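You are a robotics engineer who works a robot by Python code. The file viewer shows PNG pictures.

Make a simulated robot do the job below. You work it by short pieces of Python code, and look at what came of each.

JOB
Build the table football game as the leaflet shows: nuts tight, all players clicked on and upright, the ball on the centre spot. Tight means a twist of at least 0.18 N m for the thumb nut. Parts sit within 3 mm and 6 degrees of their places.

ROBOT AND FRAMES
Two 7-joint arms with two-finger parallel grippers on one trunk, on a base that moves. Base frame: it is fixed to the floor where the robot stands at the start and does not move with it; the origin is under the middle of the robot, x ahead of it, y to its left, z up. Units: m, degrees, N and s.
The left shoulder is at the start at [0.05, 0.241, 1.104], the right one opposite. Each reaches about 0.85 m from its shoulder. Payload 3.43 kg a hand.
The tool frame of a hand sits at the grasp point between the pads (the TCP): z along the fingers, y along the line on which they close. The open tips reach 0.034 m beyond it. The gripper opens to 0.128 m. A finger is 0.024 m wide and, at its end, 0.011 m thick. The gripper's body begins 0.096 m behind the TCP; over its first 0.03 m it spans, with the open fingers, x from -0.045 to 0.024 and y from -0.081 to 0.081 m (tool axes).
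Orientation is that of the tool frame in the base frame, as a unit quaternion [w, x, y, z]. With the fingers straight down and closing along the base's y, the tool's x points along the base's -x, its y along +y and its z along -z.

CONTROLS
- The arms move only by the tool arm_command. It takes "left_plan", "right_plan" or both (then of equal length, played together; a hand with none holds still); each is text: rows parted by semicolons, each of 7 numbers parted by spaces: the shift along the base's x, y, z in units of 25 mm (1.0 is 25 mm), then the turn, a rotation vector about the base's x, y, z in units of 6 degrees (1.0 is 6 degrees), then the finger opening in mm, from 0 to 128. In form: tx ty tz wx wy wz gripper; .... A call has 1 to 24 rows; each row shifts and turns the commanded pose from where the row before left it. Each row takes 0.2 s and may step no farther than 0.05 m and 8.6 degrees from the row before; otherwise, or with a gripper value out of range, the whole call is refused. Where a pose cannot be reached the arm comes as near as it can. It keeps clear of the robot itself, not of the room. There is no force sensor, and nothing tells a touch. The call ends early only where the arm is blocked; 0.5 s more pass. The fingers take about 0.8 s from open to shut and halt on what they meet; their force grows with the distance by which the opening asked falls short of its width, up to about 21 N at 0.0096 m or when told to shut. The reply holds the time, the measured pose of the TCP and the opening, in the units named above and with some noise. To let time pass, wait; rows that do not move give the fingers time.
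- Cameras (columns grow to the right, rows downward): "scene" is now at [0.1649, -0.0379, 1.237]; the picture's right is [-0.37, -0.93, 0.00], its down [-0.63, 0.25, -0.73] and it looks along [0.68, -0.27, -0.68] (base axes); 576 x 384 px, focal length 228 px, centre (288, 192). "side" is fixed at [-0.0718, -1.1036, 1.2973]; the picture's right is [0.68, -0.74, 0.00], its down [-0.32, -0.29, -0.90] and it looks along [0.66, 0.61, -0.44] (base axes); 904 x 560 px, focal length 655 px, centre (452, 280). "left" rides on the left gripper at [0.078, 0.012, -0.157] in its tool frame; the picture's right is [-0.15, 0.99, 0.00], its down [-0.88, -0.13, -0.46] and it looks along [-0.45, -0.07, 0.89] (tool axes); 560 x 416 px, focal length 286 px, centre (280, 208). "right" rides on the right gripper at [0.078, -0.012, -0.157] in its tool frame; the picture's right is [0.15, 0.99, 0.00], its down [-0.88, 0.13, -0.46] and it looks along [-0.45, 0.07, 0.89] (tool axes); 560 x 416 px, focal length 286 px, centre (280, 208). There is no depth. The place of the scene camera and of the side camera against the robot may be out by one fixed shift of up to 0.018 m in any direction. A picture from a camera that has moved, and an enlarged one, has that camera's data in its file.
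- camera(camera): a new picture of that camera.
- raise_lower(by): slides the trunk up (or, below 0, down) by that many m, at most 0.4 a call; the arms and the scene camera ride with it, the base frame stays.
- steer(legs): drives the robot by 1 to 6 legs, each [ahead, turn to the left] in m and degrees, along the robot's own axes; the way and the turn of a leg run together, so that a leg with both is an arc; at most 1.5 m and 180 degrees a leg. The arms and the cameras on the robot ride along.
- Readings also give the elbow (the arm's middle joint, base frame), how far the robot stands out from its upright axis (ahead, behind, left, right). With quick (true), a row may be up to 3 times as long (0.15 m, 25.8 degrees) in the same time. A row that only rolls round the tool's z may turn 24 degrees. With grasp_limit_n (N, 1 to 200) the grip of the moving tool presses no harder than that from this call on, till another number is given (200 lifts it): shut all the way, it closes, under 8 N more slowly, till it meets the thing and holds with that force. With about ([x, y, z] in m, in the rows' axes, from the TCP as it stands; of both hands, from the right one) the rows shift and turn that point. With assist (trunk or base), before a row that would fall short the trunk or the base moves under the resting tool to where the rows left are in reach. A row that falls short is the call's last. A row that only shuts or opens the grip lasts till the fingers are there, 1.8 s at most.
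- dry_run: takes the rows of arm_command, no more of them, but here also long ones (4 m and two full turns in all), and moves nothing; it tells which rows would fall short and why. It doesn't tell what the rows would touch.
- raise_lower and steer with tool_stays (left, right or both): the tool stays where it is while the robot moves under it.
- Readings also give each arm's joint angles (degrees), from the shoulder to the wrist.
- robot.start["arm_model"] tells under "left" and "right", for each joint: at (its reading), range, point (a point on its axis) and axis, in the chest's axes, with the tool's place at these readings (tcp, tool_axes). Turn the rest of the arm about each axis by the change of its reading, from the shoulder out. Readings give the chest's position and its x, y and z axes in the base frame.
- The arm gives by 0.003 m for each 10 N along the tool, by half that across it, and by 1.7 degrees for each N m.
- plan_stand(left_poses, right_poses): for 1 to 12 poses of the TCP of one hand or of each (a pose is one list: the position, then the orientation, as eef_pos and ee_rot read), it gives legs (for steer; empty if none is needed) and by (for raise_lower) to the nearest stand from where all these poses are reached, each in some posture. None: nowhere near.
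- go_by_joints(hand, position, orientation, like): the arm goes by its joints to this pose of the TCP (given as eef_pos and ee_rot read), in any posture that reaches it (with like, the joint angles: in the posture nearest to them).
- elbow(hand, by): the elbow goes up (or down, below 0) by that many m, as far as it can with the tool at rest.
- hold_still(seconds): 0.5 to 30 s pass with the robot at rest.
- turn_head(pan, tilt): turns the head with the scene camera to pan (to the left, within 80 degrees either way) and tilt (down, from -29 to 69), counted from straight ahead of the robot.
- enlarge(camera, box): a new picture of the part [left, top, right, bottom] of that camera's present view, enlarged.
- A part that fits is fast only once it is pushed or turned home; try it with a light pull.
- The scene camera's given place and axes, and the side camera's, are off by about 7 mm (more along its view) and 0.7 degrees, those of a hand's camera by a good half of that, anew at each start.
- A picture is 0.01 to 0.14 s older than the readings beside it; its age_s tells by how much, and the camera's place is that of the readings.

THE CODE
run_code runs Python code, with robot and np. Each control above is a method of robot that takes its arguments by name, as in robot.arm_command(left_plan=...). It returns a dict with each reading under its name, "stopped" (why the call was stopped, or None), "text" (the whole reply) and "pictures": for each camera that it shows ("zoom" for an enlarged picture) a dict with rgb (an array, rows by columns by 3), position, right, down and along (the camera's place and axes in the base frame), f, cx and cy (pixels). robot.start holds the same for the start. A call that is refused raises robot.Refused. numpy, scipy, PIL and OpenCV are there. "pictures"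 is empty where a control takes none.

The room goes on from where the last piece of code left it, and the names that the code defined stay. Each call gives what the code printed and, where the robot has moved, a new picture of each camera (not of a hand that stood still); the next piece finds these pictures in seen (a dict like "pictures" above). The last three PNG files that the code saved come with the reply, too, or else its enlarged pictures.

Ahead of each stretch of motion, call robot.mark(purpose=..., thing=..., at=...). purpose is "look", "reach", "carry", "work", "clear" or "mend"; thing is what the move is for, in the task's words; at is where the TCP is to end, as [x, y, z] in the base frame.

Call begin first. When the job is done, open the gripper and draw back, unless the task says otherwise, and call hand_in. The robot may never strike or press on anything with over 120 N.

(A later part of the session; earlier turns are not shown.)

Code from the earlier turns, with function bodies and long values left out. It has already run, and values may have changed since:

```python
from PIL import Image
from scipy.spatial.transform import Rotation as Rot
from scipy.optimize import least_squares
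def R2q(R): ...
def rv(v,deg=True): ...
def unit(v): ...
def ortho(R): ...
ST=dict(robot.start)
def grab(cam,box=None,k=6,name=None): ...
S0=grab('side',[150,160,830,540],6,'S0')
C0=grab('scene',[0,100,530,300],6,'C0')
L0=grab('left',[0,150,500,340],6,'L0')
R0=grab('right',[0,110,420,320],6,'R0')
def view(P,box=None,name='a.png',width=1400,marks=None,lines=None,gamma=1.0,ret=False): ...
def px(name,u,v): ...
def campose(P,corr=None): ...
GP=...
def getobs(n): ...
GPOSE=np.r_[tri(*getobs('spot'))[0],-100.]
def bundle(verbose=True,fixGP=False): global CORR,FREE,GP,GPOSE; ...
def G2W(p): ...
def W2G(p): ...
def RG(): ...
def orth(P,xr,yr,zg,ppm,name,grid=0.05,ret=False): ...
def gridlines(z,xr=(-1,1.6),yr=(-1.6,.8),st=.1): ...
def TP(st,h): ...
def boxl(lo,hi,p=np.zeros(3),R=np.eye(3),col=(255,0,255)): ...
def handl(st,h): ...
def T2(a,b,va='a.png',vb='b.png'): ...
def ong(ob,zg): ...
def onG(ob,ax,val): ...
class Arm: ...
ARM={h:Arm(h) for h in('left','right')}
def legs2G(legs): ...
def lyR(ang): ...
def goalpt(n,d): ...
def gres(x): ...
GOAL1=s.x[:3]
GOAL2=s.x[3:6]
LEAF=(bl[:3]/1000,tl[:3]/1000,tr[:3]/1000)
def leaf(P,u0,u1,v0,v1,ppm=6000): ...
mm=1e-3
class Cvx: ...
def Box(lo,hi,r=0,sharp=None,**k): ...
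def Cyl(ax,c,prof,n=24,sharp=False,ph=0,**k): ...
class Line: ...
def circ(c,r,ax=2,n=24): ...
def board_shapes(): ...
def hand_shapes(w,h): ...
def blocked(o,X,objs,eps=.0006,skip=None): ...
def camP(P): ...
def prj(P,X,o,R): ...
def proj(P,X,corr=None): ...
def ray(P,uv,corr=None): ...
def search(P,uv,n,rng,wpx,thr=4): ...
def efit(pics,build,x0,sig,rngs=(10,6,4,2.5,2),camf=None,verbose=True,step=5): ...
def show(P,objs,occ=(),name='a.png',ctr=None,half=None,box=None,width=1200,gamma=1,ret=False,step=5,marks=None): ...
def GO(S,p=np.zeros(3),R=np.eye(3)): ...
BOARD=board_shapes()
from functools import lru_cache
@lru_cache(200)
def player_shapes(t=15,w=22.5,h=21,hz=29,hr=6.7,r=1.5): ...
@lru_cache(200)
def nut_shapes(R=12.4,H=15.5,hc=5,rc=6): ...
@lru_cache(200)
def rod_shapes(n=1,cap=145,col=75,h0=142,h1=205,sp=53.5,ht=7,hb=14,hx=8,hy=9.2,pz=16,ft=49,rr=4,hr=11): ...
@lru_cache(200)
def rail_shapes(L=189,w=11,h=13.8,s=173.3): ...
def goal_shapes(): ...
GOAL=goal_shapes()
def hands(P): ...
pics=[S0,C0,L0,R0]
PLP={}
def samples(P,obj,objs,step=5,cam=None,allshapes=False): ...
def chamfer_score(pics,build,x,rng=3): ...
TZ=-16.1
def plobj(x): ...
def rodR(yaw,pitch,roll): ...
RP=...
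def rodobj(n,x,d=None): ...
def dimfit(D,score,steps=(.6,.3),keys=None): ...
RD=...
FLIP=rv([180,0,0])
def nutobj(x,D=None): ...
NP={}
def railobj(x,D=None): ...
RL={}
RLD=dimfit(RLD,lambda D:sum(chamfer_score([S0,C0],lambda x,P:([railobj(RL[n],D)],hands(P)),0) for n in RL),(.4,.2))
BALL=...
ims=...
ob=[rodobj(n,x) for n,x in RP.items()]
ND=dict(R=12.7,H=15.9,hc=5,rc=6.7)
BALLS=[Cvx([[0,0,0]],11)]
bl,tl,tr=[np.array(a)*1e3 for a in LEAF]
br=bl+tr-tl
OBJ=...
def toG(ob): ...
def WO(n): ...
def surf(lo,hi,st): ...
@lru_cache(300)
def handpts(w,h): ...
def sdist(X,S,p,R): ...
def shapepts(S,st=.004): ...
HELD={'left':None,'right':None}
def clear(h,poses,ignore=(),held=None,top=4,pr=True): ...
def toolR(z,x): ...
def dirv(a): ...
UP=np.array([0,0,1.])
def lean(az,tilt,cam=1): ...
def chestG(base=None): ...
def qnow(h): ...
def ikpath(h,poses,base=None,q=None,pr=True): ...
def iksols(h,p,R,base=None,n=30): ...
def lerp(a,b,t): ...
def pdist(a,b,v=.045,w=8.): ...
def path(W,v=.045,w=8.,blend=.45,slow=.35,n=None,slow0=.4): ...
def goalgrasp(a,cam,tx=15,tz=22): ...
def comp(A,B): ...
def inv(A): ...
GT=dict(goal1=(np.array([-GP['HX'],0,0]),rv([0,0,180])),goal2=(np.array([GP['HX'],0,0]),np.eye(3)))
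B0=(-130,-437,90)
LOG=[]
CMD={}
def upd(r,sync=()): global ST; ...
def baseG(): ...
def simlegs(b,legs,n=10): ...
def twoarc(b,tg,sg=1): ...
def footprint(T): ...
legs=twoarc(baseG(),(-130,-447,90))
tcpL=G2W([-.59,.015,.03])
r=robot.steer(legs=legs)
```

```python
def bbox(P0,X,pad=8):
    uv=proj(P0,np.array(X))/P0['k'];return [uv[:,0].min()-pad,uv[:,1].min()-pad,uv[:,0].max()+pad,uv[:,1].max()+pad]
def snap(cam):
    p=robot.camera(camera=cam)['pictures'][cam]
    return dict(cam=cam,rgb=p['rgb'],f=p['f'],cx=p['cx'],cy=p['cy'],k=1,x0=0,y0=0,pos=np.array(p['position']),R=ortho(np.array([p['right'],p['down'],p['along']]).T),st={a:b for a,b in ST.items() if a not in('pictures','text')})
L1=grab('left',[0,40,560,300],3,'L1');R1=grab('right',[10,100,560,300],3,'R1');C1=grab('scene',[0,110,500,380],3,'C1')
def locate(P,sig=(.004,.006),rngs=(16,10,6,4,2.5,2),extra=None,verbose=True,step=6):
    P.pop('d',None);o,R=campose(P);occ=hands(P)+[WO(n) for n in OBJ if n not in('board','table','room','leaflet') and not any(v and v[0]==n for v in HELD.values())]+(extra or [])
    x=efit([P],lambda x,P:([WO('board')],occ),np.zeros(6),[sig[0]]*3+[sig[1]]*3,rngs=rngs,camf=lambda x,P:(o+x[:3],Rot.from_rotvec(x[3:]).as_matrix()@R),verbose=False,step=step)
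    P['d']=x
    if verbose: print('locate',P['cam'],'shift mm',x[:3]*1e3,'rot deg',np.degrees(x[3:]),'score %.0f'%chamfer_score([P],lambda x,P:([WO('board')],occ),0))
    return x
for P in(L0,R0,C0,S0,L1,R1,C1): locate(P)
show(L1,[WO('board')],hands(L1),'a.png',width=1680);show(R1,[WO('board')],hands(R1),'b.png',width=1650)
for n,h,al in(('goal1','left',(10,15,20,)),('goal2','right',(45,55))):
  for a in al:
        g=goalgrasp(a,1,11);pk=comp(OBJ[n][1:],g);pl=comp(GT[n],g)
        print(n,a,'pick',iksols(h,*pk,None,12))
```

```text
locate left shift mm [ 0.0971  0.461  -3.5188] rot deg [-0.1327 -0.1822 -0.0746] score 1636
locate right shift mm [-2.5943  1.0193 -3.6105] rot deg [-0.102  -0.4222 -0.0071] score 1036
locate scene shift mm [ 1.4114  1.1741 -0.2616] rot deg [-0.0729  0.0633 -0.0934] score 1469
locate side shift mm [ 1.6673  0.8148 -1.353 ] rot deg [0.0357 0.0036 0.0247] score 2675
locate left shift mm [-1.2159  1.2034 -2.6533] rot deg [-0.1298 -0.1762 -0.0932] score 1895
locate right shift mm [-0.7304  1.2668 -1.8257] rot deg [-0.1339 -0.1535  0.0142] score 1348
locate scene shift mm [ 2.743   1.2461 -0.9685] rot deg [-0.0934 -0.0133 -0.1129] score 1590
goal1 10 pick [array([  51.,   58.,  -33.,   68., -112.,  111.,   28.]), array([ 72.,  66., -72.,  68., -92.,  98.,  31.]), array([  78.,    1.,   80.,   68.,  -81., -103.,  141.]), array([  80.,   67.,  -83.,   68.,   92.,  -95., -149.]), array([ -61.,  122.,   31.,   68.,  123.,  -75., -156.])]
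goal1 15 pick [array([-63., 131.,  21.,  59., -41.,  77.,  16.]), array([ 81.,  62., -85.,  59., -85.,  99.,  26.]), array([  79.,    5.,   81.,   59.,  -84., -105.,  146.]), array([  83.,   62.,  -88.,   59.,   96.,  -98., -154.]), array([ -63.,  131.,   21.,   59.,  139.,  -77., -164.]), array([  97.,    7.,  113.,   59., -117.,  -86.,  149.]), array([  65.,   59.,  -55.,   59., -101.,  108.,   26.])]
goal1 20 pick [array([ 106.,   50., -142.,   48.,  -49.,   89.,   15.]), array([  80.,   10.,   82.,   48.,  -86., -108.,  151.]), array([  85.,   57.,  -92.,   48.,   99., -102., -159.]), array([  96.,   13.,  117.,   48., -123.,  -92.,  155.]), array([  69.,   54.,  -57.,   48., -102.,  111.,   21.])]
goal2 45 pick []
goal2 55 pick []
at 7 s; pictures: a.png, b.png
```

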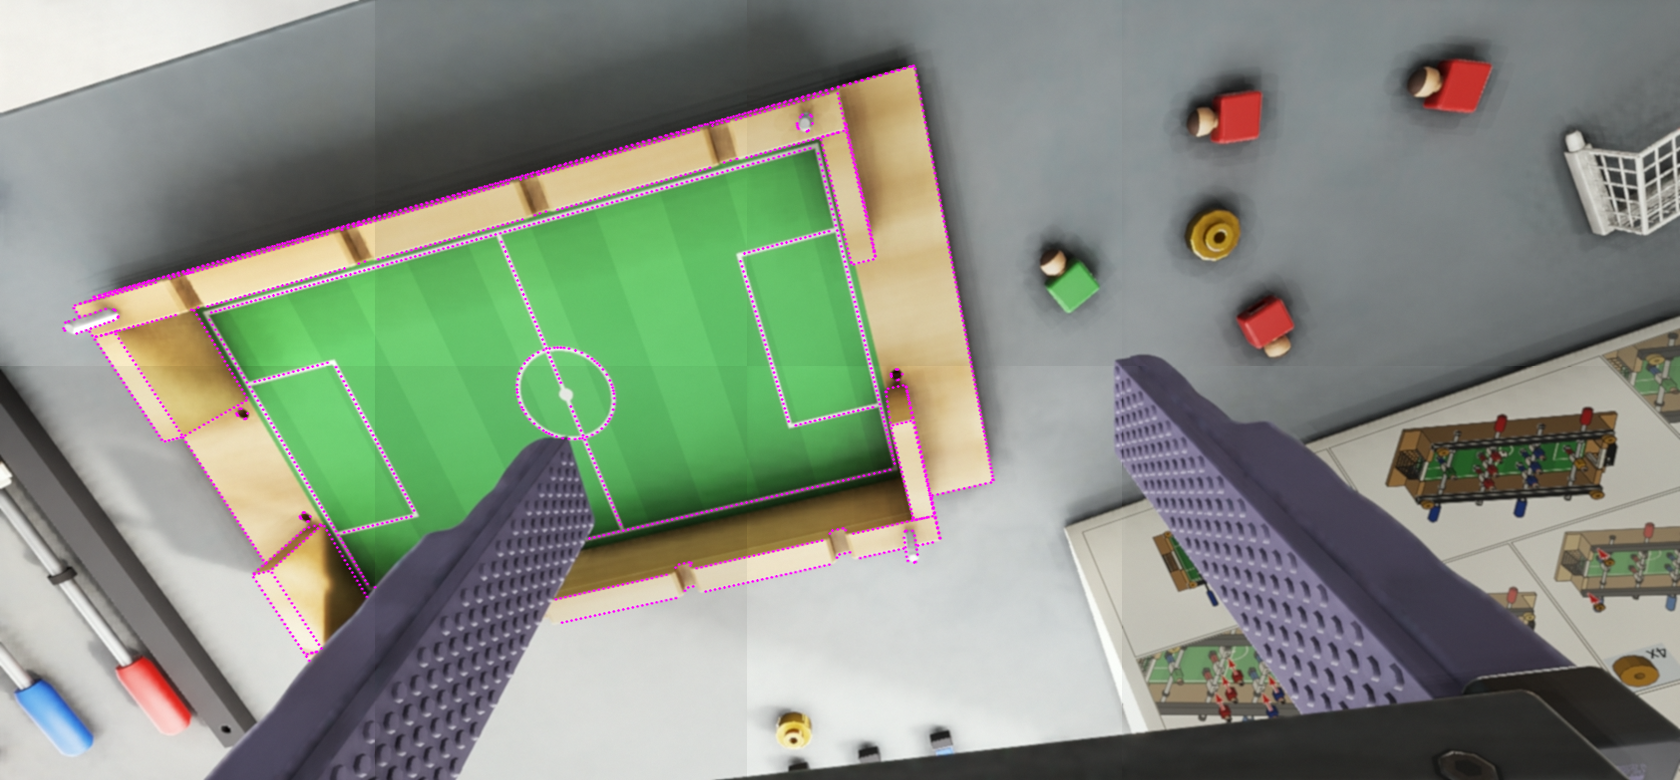

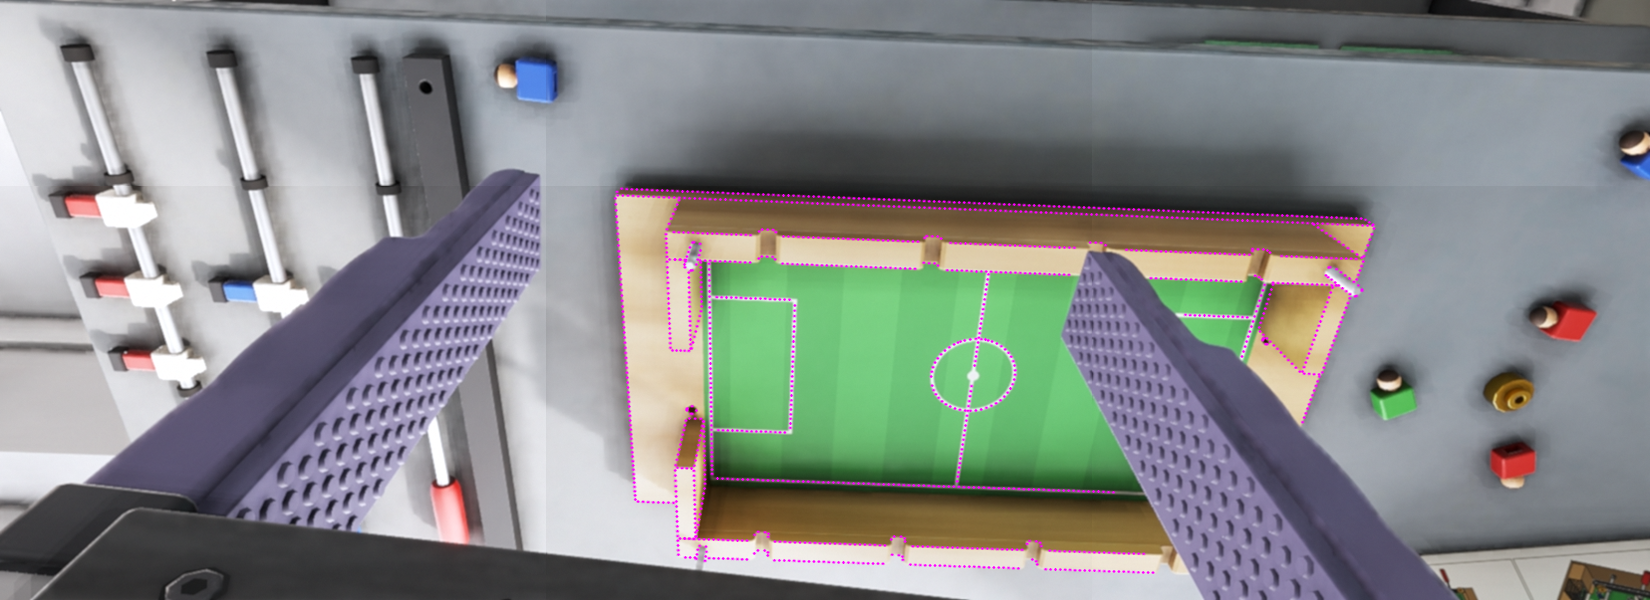

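```python
def cur(h): p,R,w=CMD[h];return W2G(p),RG().T@R,w
def meas(h): p,R=TP(ST,h);return W2G(p),RG().T@R
def mkrows(h,poses):
    p0,R0,_=CMD[h];rows=[]
    for p,R,w in poses:
        p=G2W(p);R=RG()@R;d=np.round((p-p0)/.025,4);a=np.round(Rot.from_matrix(R@R0.T).as_rotvec(degrees=True)/6,4)
        rows.append(' '.join('%.4f'%v for v in np.r_[d,a])+' %.1f'%np.clip(w,0,128));p0=p0+d*.025;R0=rv(a*6)@R0
    return '; '.join(rows),(p0,R0,poses[-1][2])
def dry(**pl):
    kw={}
    for h,P in pl.items():
        if len(P)>24: P=[P[int(round(i))] for i in np.linspace(0,len(P)-1,24)]
        kw[h+'_plan']=mkrows(h,P)[0]
    t=robot.dry_run(**kw)['text'];print(' dry:',t);return t.startswith('every row')
def go(left=None,right=None,rep=True,**kw):
    pl={h:list(P) for h,P in(('left',left),('right',right)) if P is not None};N=max(len(P) for P in pl.values())
    for P in pl.values(): P+=[P[-1]]*(N-len(P))
    nc=int(np.ceil(N/24));cuts=np.linspace(0,N,nc+1).round().astype(int)
    for a,b in zip(cuts[:-1],cuts[1:]):
        k={};new={}
        for h,P in pl.items(): k[h+'_plan'],new[h]=mkrows(h,P[a:b])
        r=robot.arm_command(**k,**kw);CMD.update(new);upd(r)
        if r['stopped'] or 'short' in r['text']:
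            if not r['stopped']: print(r['text'])
            upd(r,tuple(pl));return False
    if rep:
        for h in pl: status(h)
    return True
def status(h):
    p,R=meas(h);c=cur(h)
    print(' %s t=%.1f G'%(h,ST['t']),(p*1e3).round(1),'err',((p-c[0])*1e3).round(1),Rot.from_matrix(R@c[1].T).as_rotvec(degrees=True).round(2),'grip %.1f'%(ST[h+'_grip_width']*1e3),'q',ST[h+'_joint angles'],'z %.3f'%ST['chest position'][2])
def mark(purpose,thing,pG): robot.mark(purpose=purpose,thing=thing,at=[round(float(v),4) for v in G2W(pG)])
def back(pose,d,up=0,w=None): return (pose[0]-pose[1][:,2]*d+UP*up,pose[1],w if w is not None else (pose[2] if len(pose)>2 else 128))
g1=goalgrasp(20,1,11);pk=comp(OBJ['goal1'][1:],g1)+(96,)
c=cur('left');pre=back(pk,.075)
mid=(np.array([-.43,-.03,.25]),lean(10,5),110)
P=path([c,mid,pre],w=8.4,slow0=.7,slow=.8);print(len(P))
ikpath('left',P+[pk]);clear('left',P);dry(left=P+[pk])
```

```text
26
 ik left maxerr 0.1@25 end [  88.   56. -100.   48.  -76.  100.   20.] min j4 32 j7 -106..20 j6 100..111
 clear left ['body-leaflet 34@25', 'fing-goal1 41@25']
 dry: every row is in reach
at 7 s; pictures: scene, side
```

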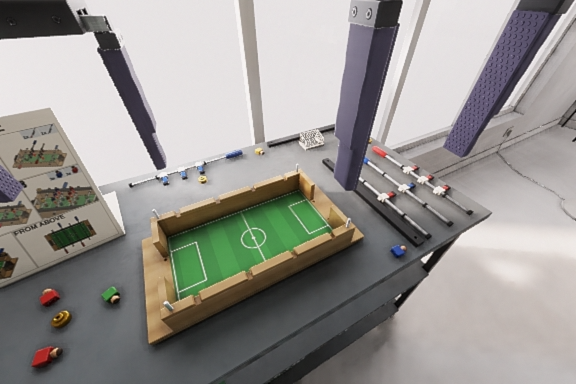

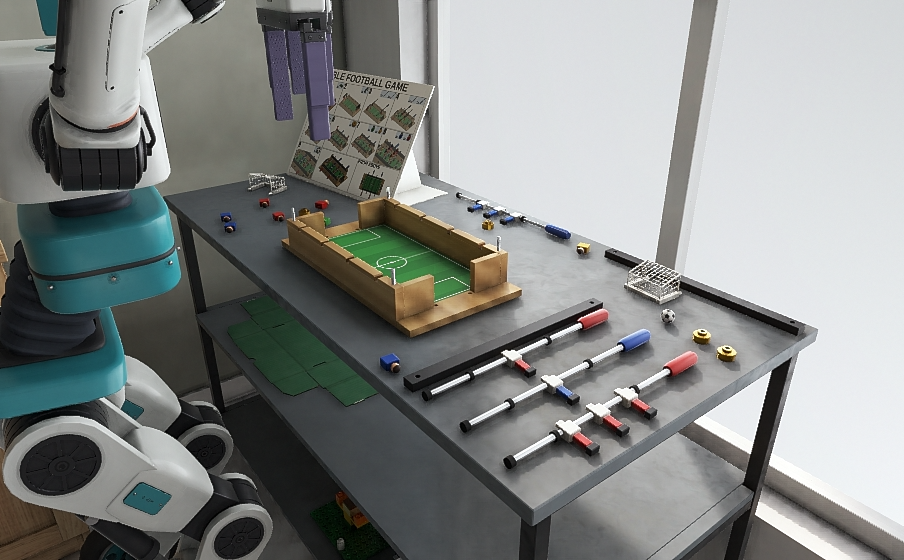

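```python
pre=(back(pk,.085)[0]+[.01,-.01,0],lean(97,14),100)
P=path([c,mid,pre],w=8.5,slow0=.7,slow=.8);print(len(P))
mark('reach','goal',pk[0]);go(left=P)
L2=grab('left',[90,60,470,300],3,'L2');S2=grab('side',[170,0,400,230],4,'S2')
show(L2,[WO('goal1'),WO('redC'),WO('blueA'),WO('redB')],hands(L2),'a.png',width=1400)
hs=[Box([-45,-81,-126],[24,81,-96]),Box([-48,-62,-200],[45,62,-126]),Box([55,-13,-190],[103,37,-140]),Box([-45,-45,-280],[45,45,-200])]
show(S2,[(hs,*TP(ST,'left'))],[],'b.png',width=1000)
```

```text
24
 left t=12.1 G [-598.1   38.9  111. ] err [ 1.6 -1.5  0.3] [ 0.1  -0.05 -0.08] grip 100.0 q [111.7, 55.0, -124.9, 54.6, -68.2, 97.7, 7.7] z 1.101
at 12 s; pictures: scene, left, side, a.png, b.png
```

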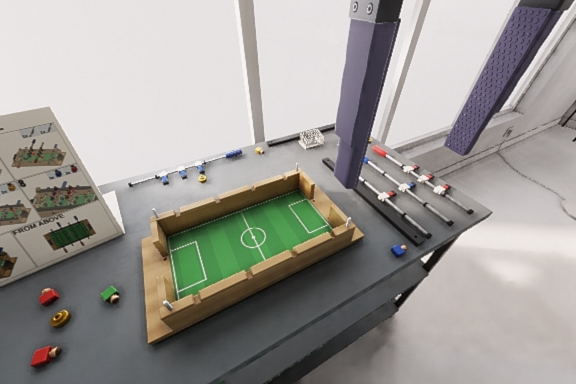

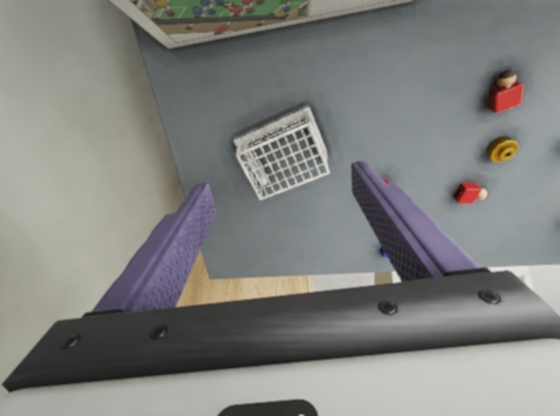

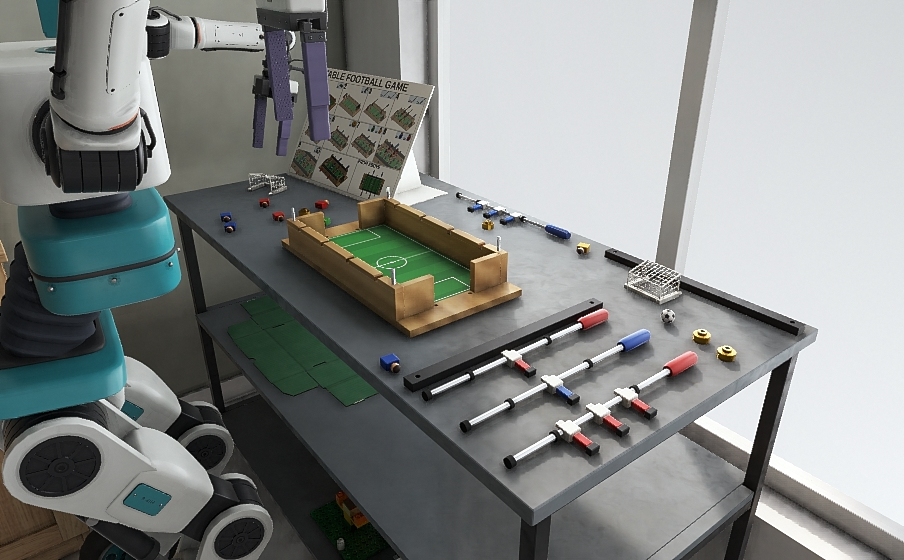

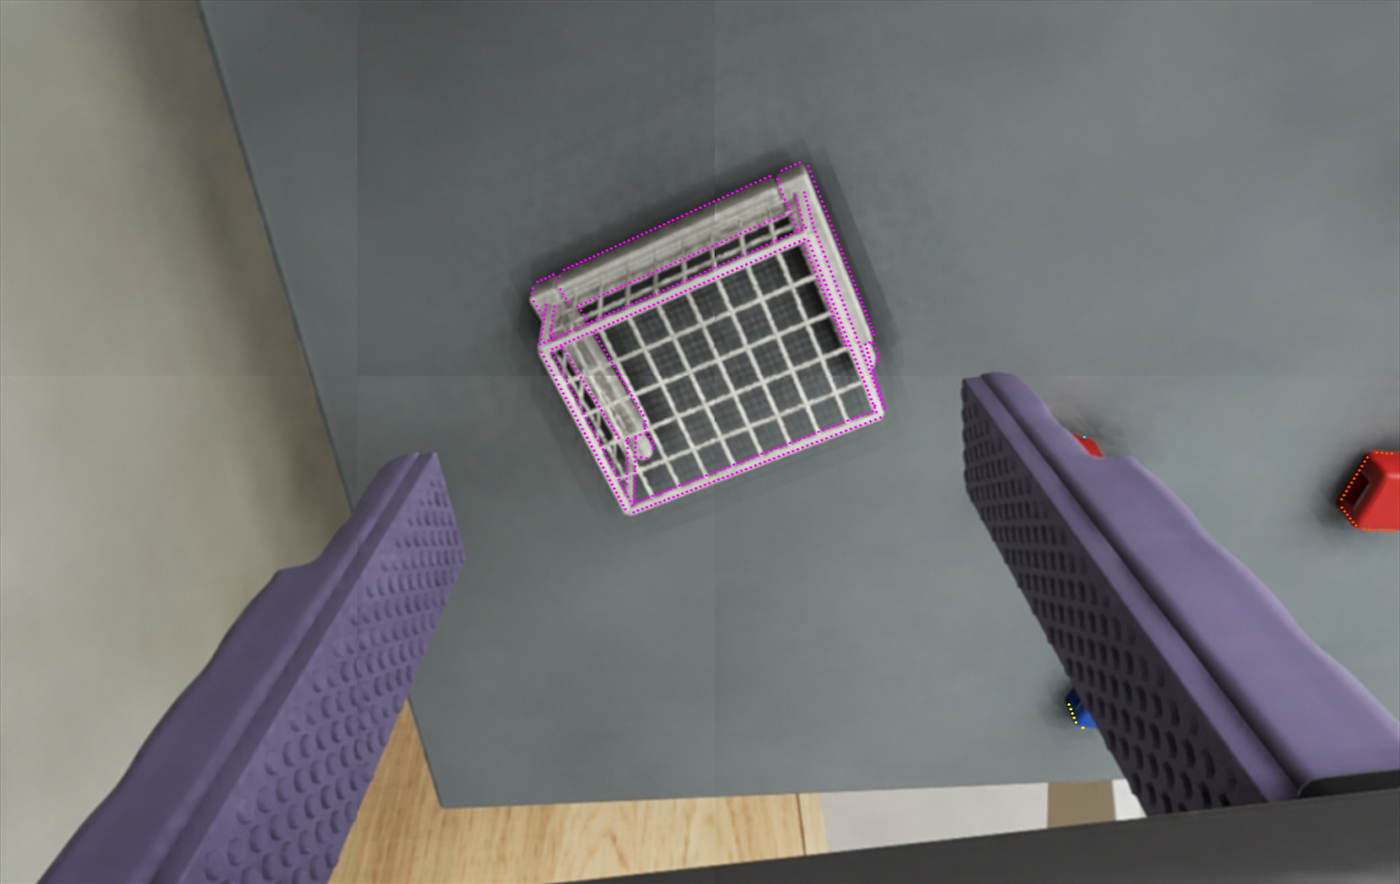

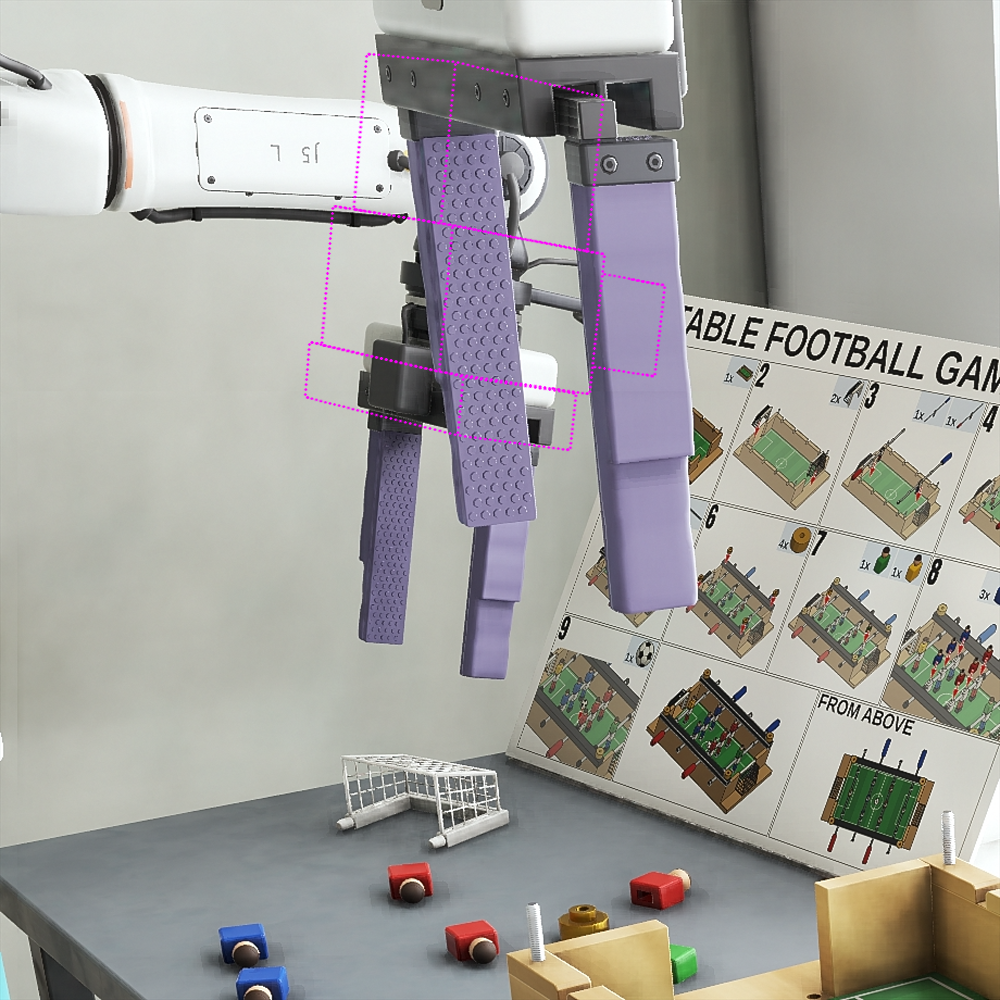

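```python
def grip(h,w,**kw):
    p,R,_=cur(h);return go(**{h:[(p,R,w)]},**kw)
c=cur('left');pk=comp(OBJ['goal1'][1:],g1)+(92,)
P=path([c,back(pk,.045),pk],v=.03,w=6);print(len(P));clear('left',P)
go(left=P);grip('left',0)
L3=grab('left',[130,100,430,320],3,'L3');S3=grab('side',[220,110,330,200],6,'S3')
show(L3,[WO('goal1')],hands(L3),'a.png',width=1300);show(S3,[WO('goal1')],hands(S3),'b.png',width=1100)
```

```text
6
 clear left ['fing-goal1 7@5', 'fing-table 11@5', 'body-leaflet 20@5']
 left t=13.8 G [-597.6   23.4   31.4] err [ 0.5 -0.3  0.5] [-0.25 -0.18  0.07] grip 92.2 q [99.1, 54.1, -123.7, 48.0, -61.4, 93.8, 18.1] z 1.101
 left t=14.9 G [-597.7   23.2   31.9] err [ 0.4 -0.5  1. ] [-0.25 -0.18  0.07] grip 0.1 q [99.2, 54.2, -123.7, 48.1, -61.5, 93.8, 18.1] z 1.101
at 15 s; pictures: scene, left, side, a.png, b.png
```

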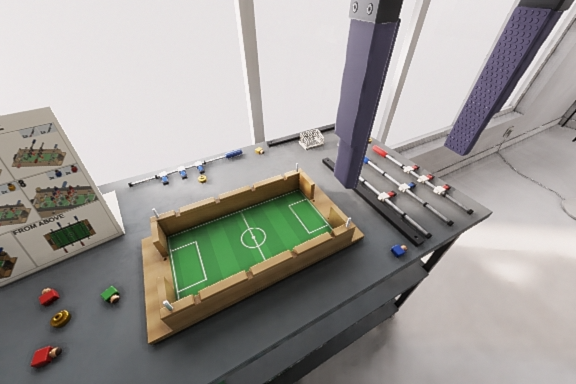

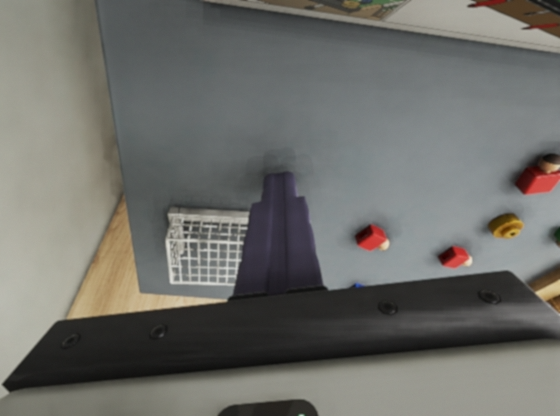

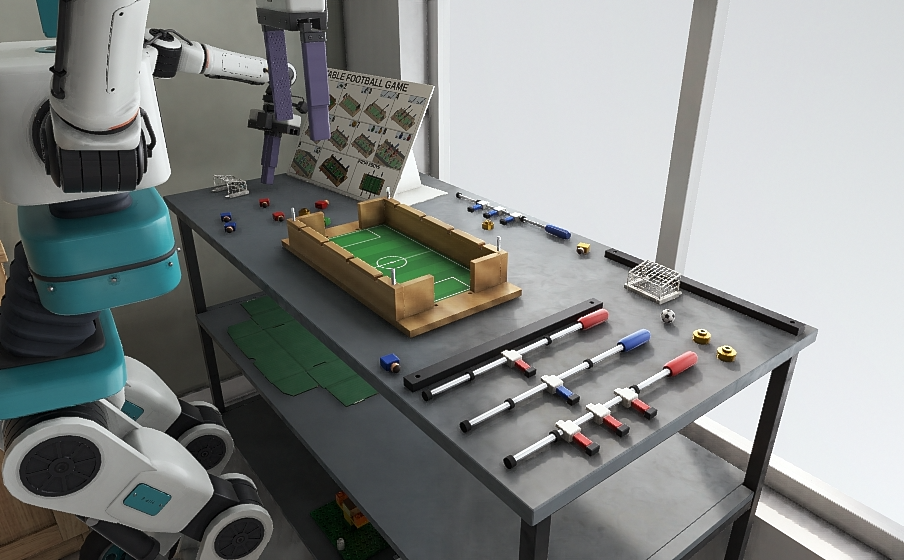

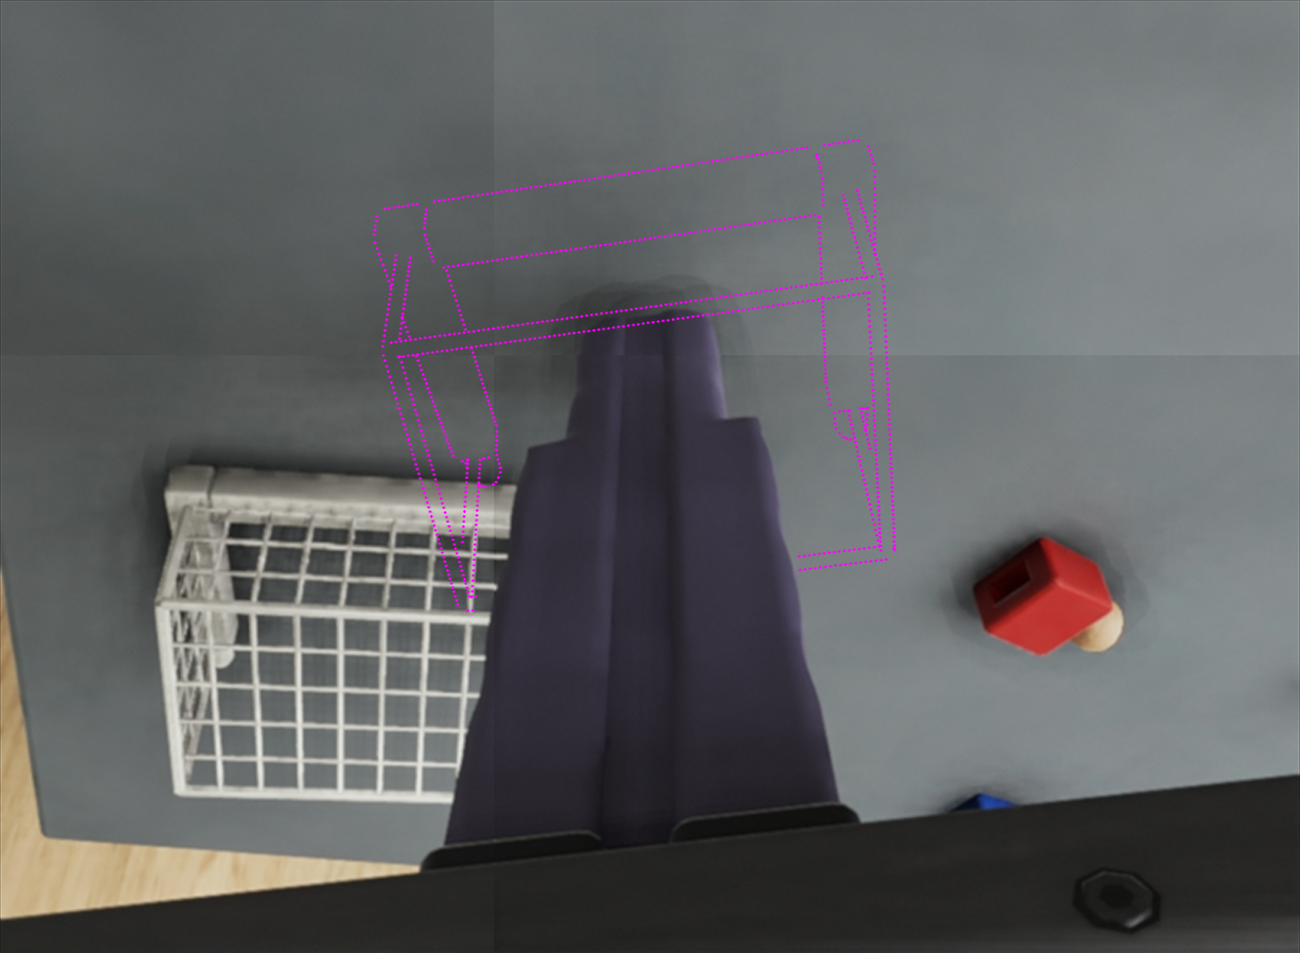

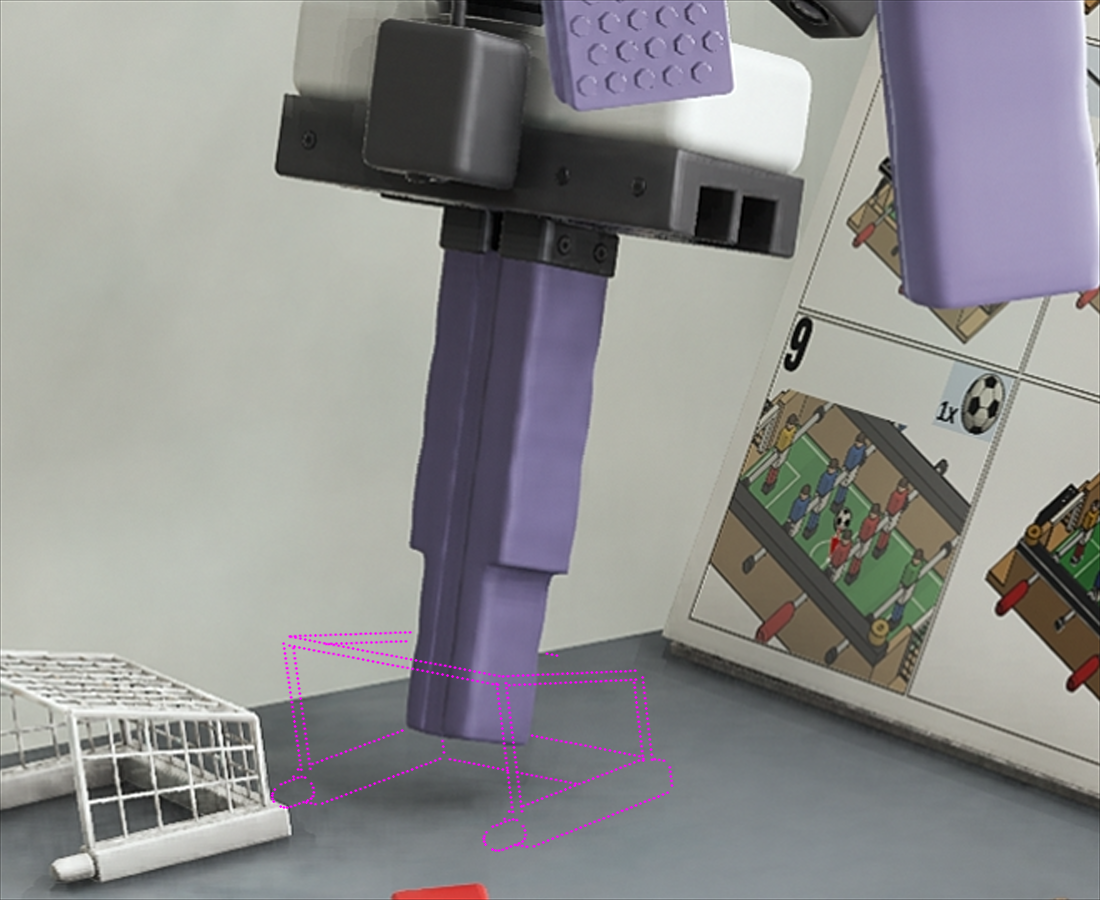

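```python
S3=grab('side',[195,160,290,215],6,'S3')
view(S3,None,'b.png',1140)
pa=ong(px('a.png',222,660),TZ+4);pb=ong(px('a.png',168,490),TZ+8);print(pa,pb)
def lying(S,x,h): return GO(S,np.array([x[0],x[1],TZ+h])*mm,lyR(x[2]))
b=lambda x,P:([lying(GOAL,x,4)],hands(P))
best=[]
for ang in(96,100,104):
    o=pa+lyR(ang)@[0,35,8]
    x=efit([L3,S3],b,[o[0],o[1],ang],[4,4,5],rngs=(10,6,4,2),step=4);best.append((chamfer_score([L3,S3],b,x),x))
x=max(best,key=lambda t:t[0])[1];print([round(t[0]) for t in best]);OBJ['goal1']=toG(lying(GOAL,x,4))
show(L3,[WO('goal1')],hands(L3),'a.png',width=1300);show(S3,[WO('goal1')],hands(S3),'b.png',width=1100)
```

```text
[-660.0747 -101.3598  -12.1   ] [-670.9178  -41.22     -8.1   ]
fit [-626.6754  -88.7712   96.9764] sd [0.0597 0.0605 0.107 ] n [471, 420] med 0.61
fit [-626.6471  -88.7273   97.073 ] sd [0.0602 0.0621 0.1096] n [475, 424] med 0.63
fit [-626.8156  -85.7     104.3309] sd [0.0868 0.0744 0.1394] n [285, 375] med 0.79
[609, 608, 385]
at 15 s; pictures: a.png, b.png
```

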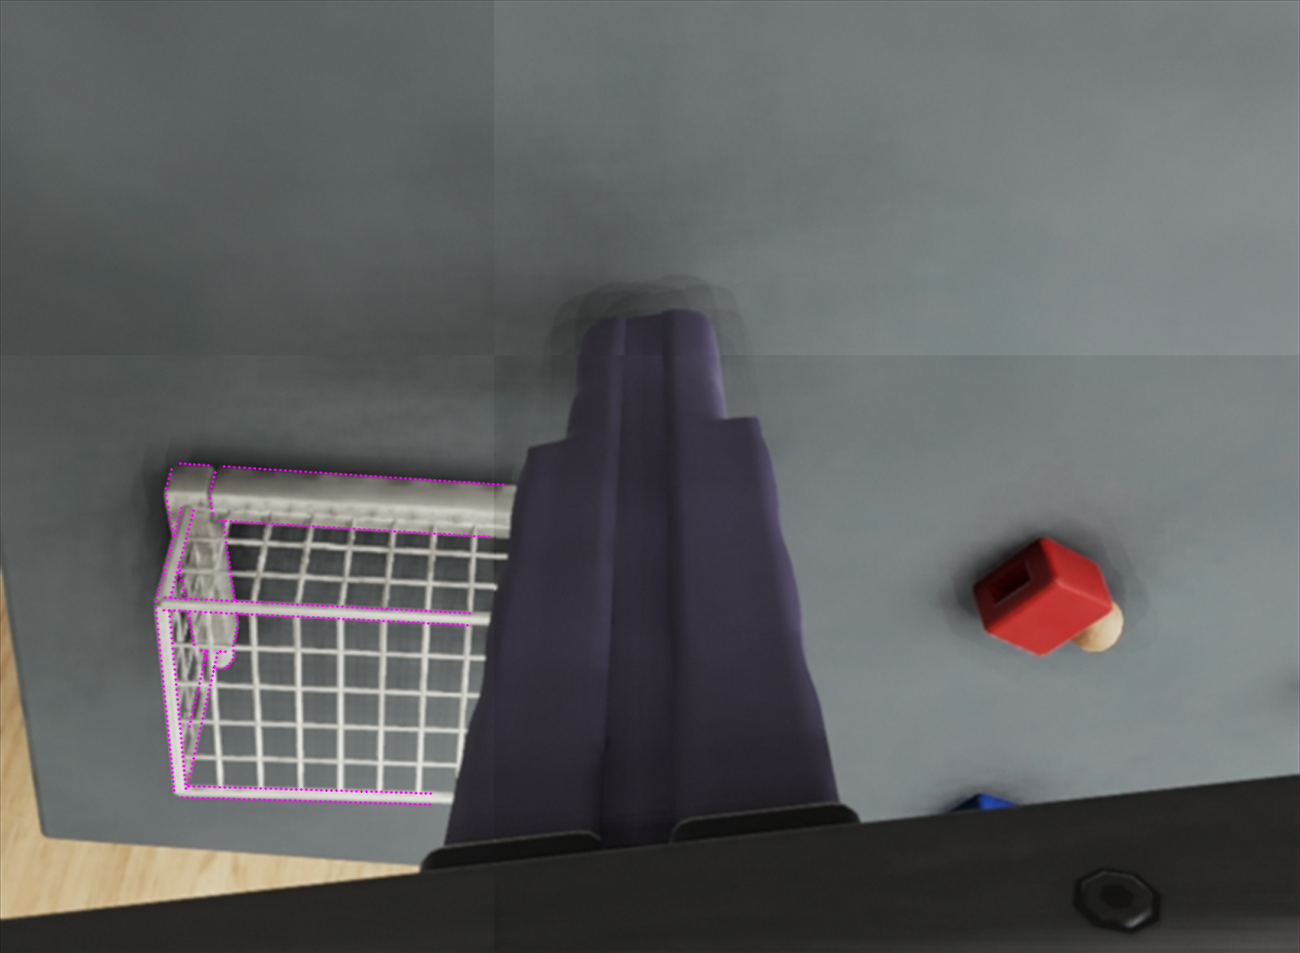

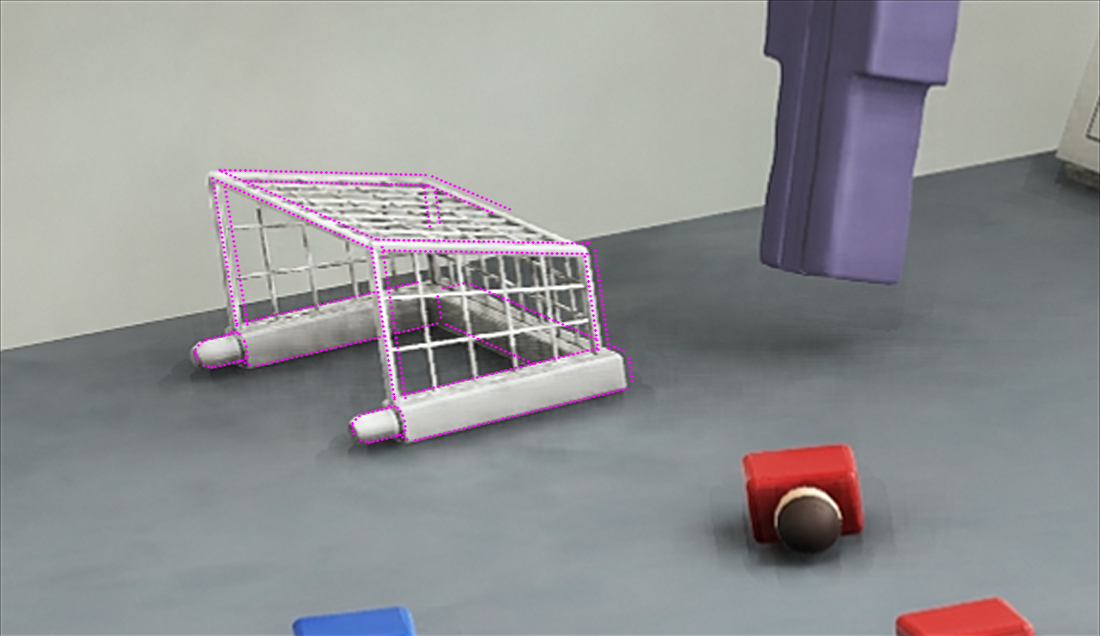

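```python
g1=goalgrasp(30,1,13,22);pk=comp(OBJ['goal1'][1:],g1)+(88,)
c=cur('left');W=[c,(c[0]+[0,0,.05],c[1],50),back(pk,.06,0,92),pk]
P=path(W,v=.025,w=6,n=10);print(len(P),[round(p[2]) for p in P]);clear('left',P);ikpath('left',P)
if dry(left=P):
    mark('mend','goal',pk[0]);go(left=P+[pk[:2]+(82,),pk[:2]+(77,)])
L4=grab('left',[170,120,400,300],4,'L4');S4=grab('side',[195,150,290,215],6,'S4')
show(L4,[WO('goal1')],hands(L4),'a.png',width=1300);show(S4,[WO('goal1')],hands(S4),'b.png',width=1100)
```

```text
10 [12, 31, 55, 67, 78, 88, 90, 89, 88, 88]
 clear left ['fing-goal1 5@9', 'fing-table 11@9', 'body-leaflet 26@0']
 ik left maxerr 0.0@4 end [  90.   63. -106.   56.  -78.  107.    5.] min j4 45 j7 2..20 j6 96..111
 dry: every row is in reach
 left t=18.2 G [-630.3  -51.    31.9] err [ 1.1 -1.   1.5] [-0.05 -0.    0.19] grip 77.4 q [101.5, 60.3, -127.9, 56.6, -67.1, 100.6, 3.6] z 1.103
at 18 s; pictures: scene, left, side, a.png, b.png
```

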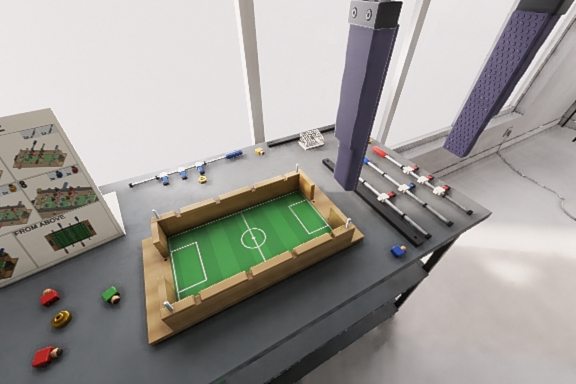

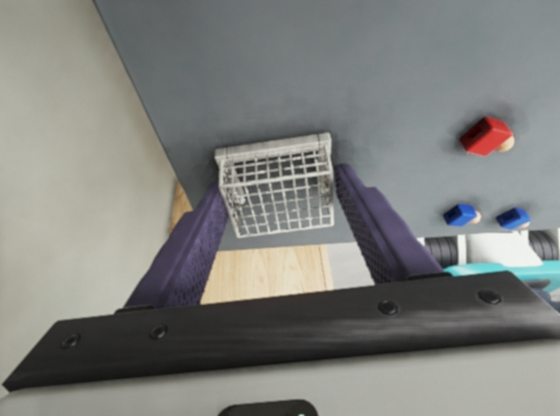

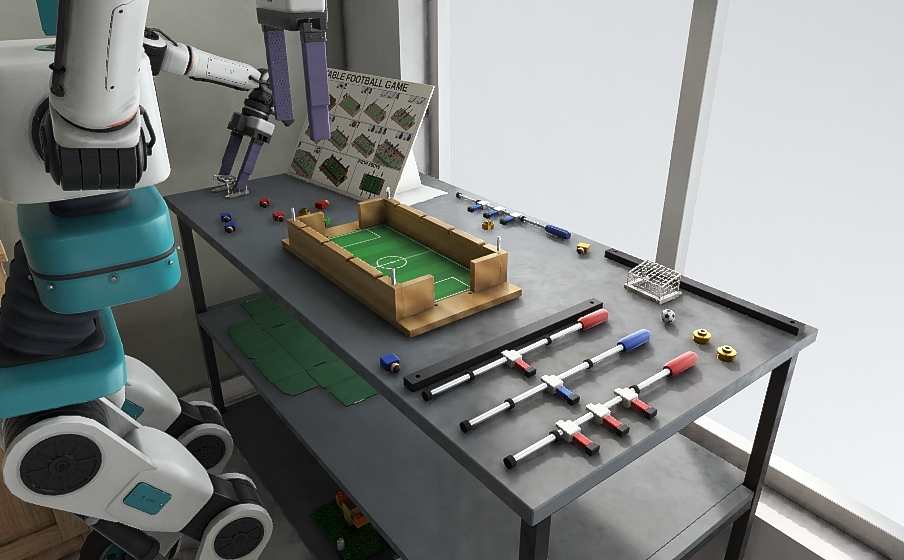

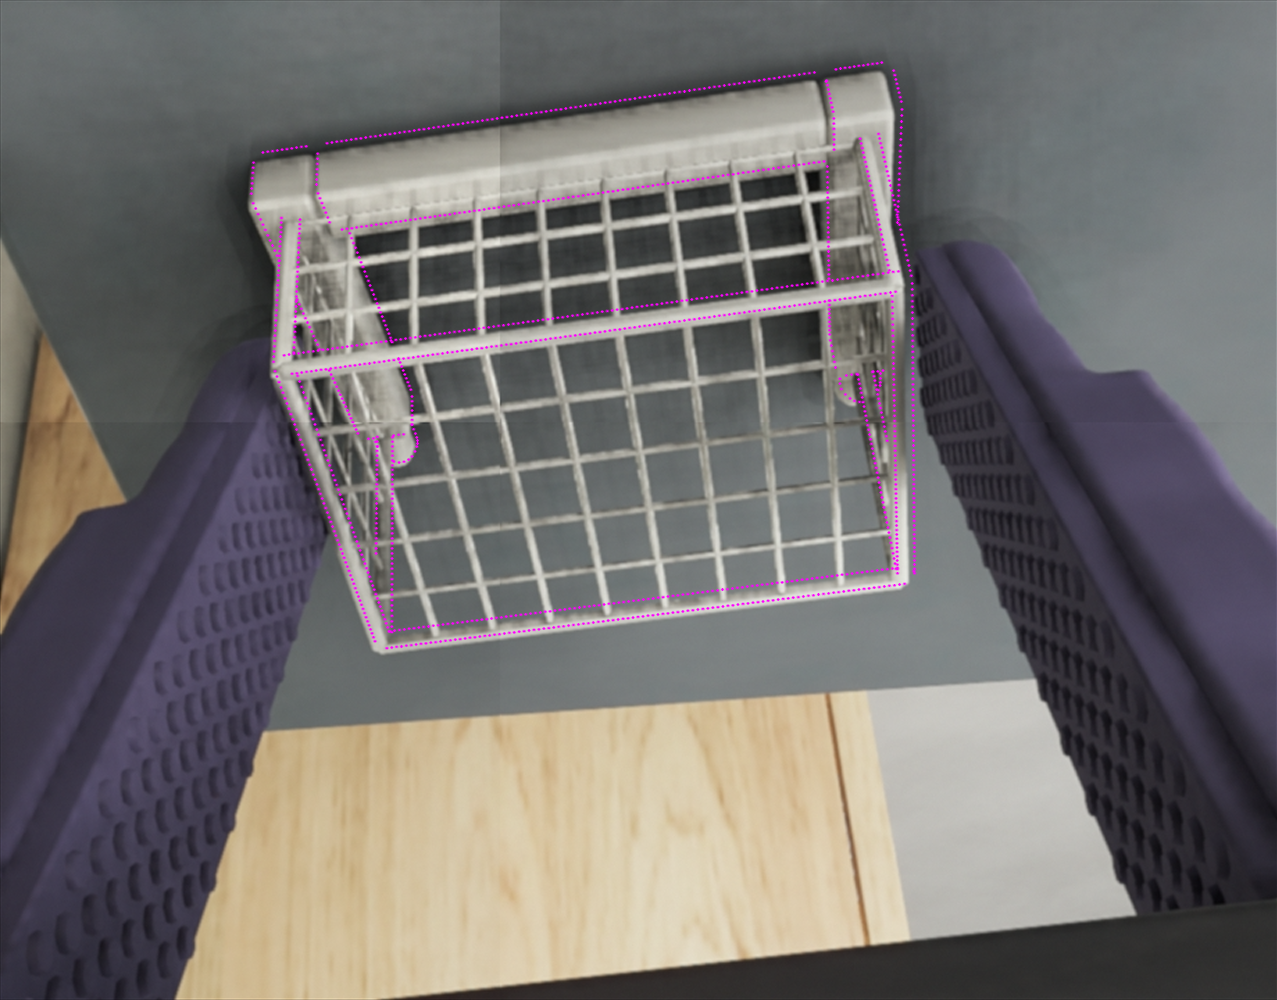

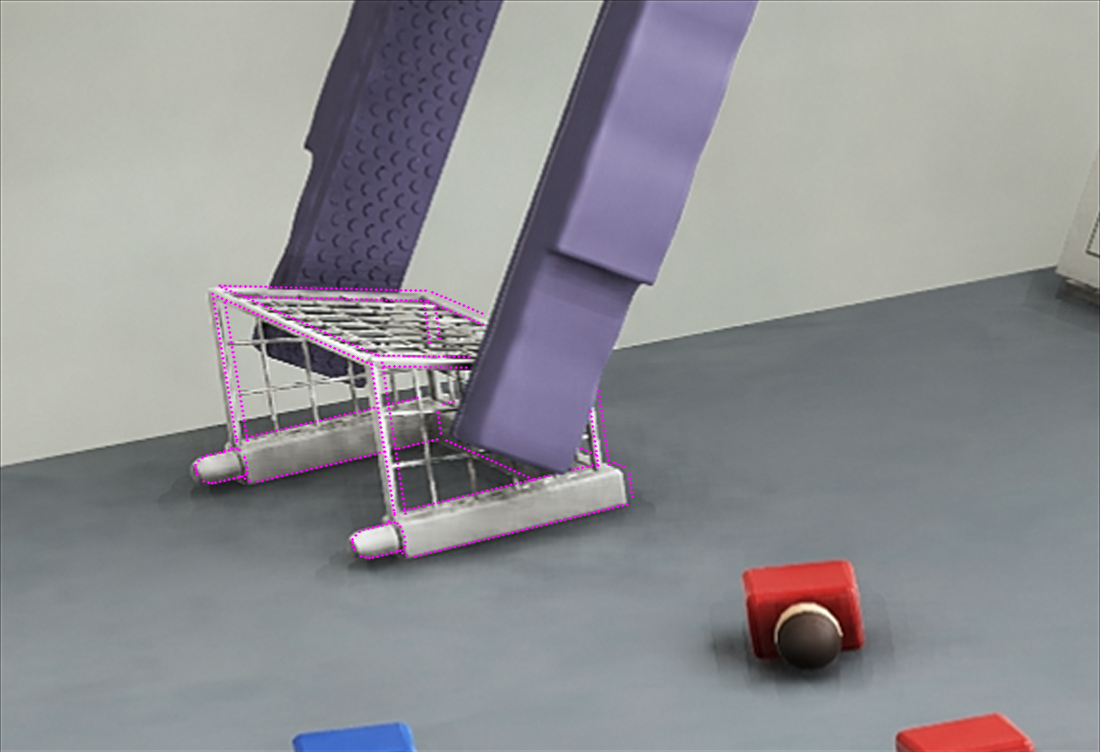

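```python
grip('left',68.5,grasp_limit_n=5)
L4=grab('left',[190,120,370,260],3,'L4')
show(L4,[WO('goal1')],hands(L4),'a.png',width=1100)
```

```text
left t=19.0 G [-630.2  -51.    32. ] err [ 1.2 -0.9  1.6] [-0.06  0.11  0.16] grip 72.2 q [101.5, 60.3, -127.9, 56.6, -67.1, 100.6, 3.6] z 1.103
at 19 s; pictures: scene, left, side, a.png
```

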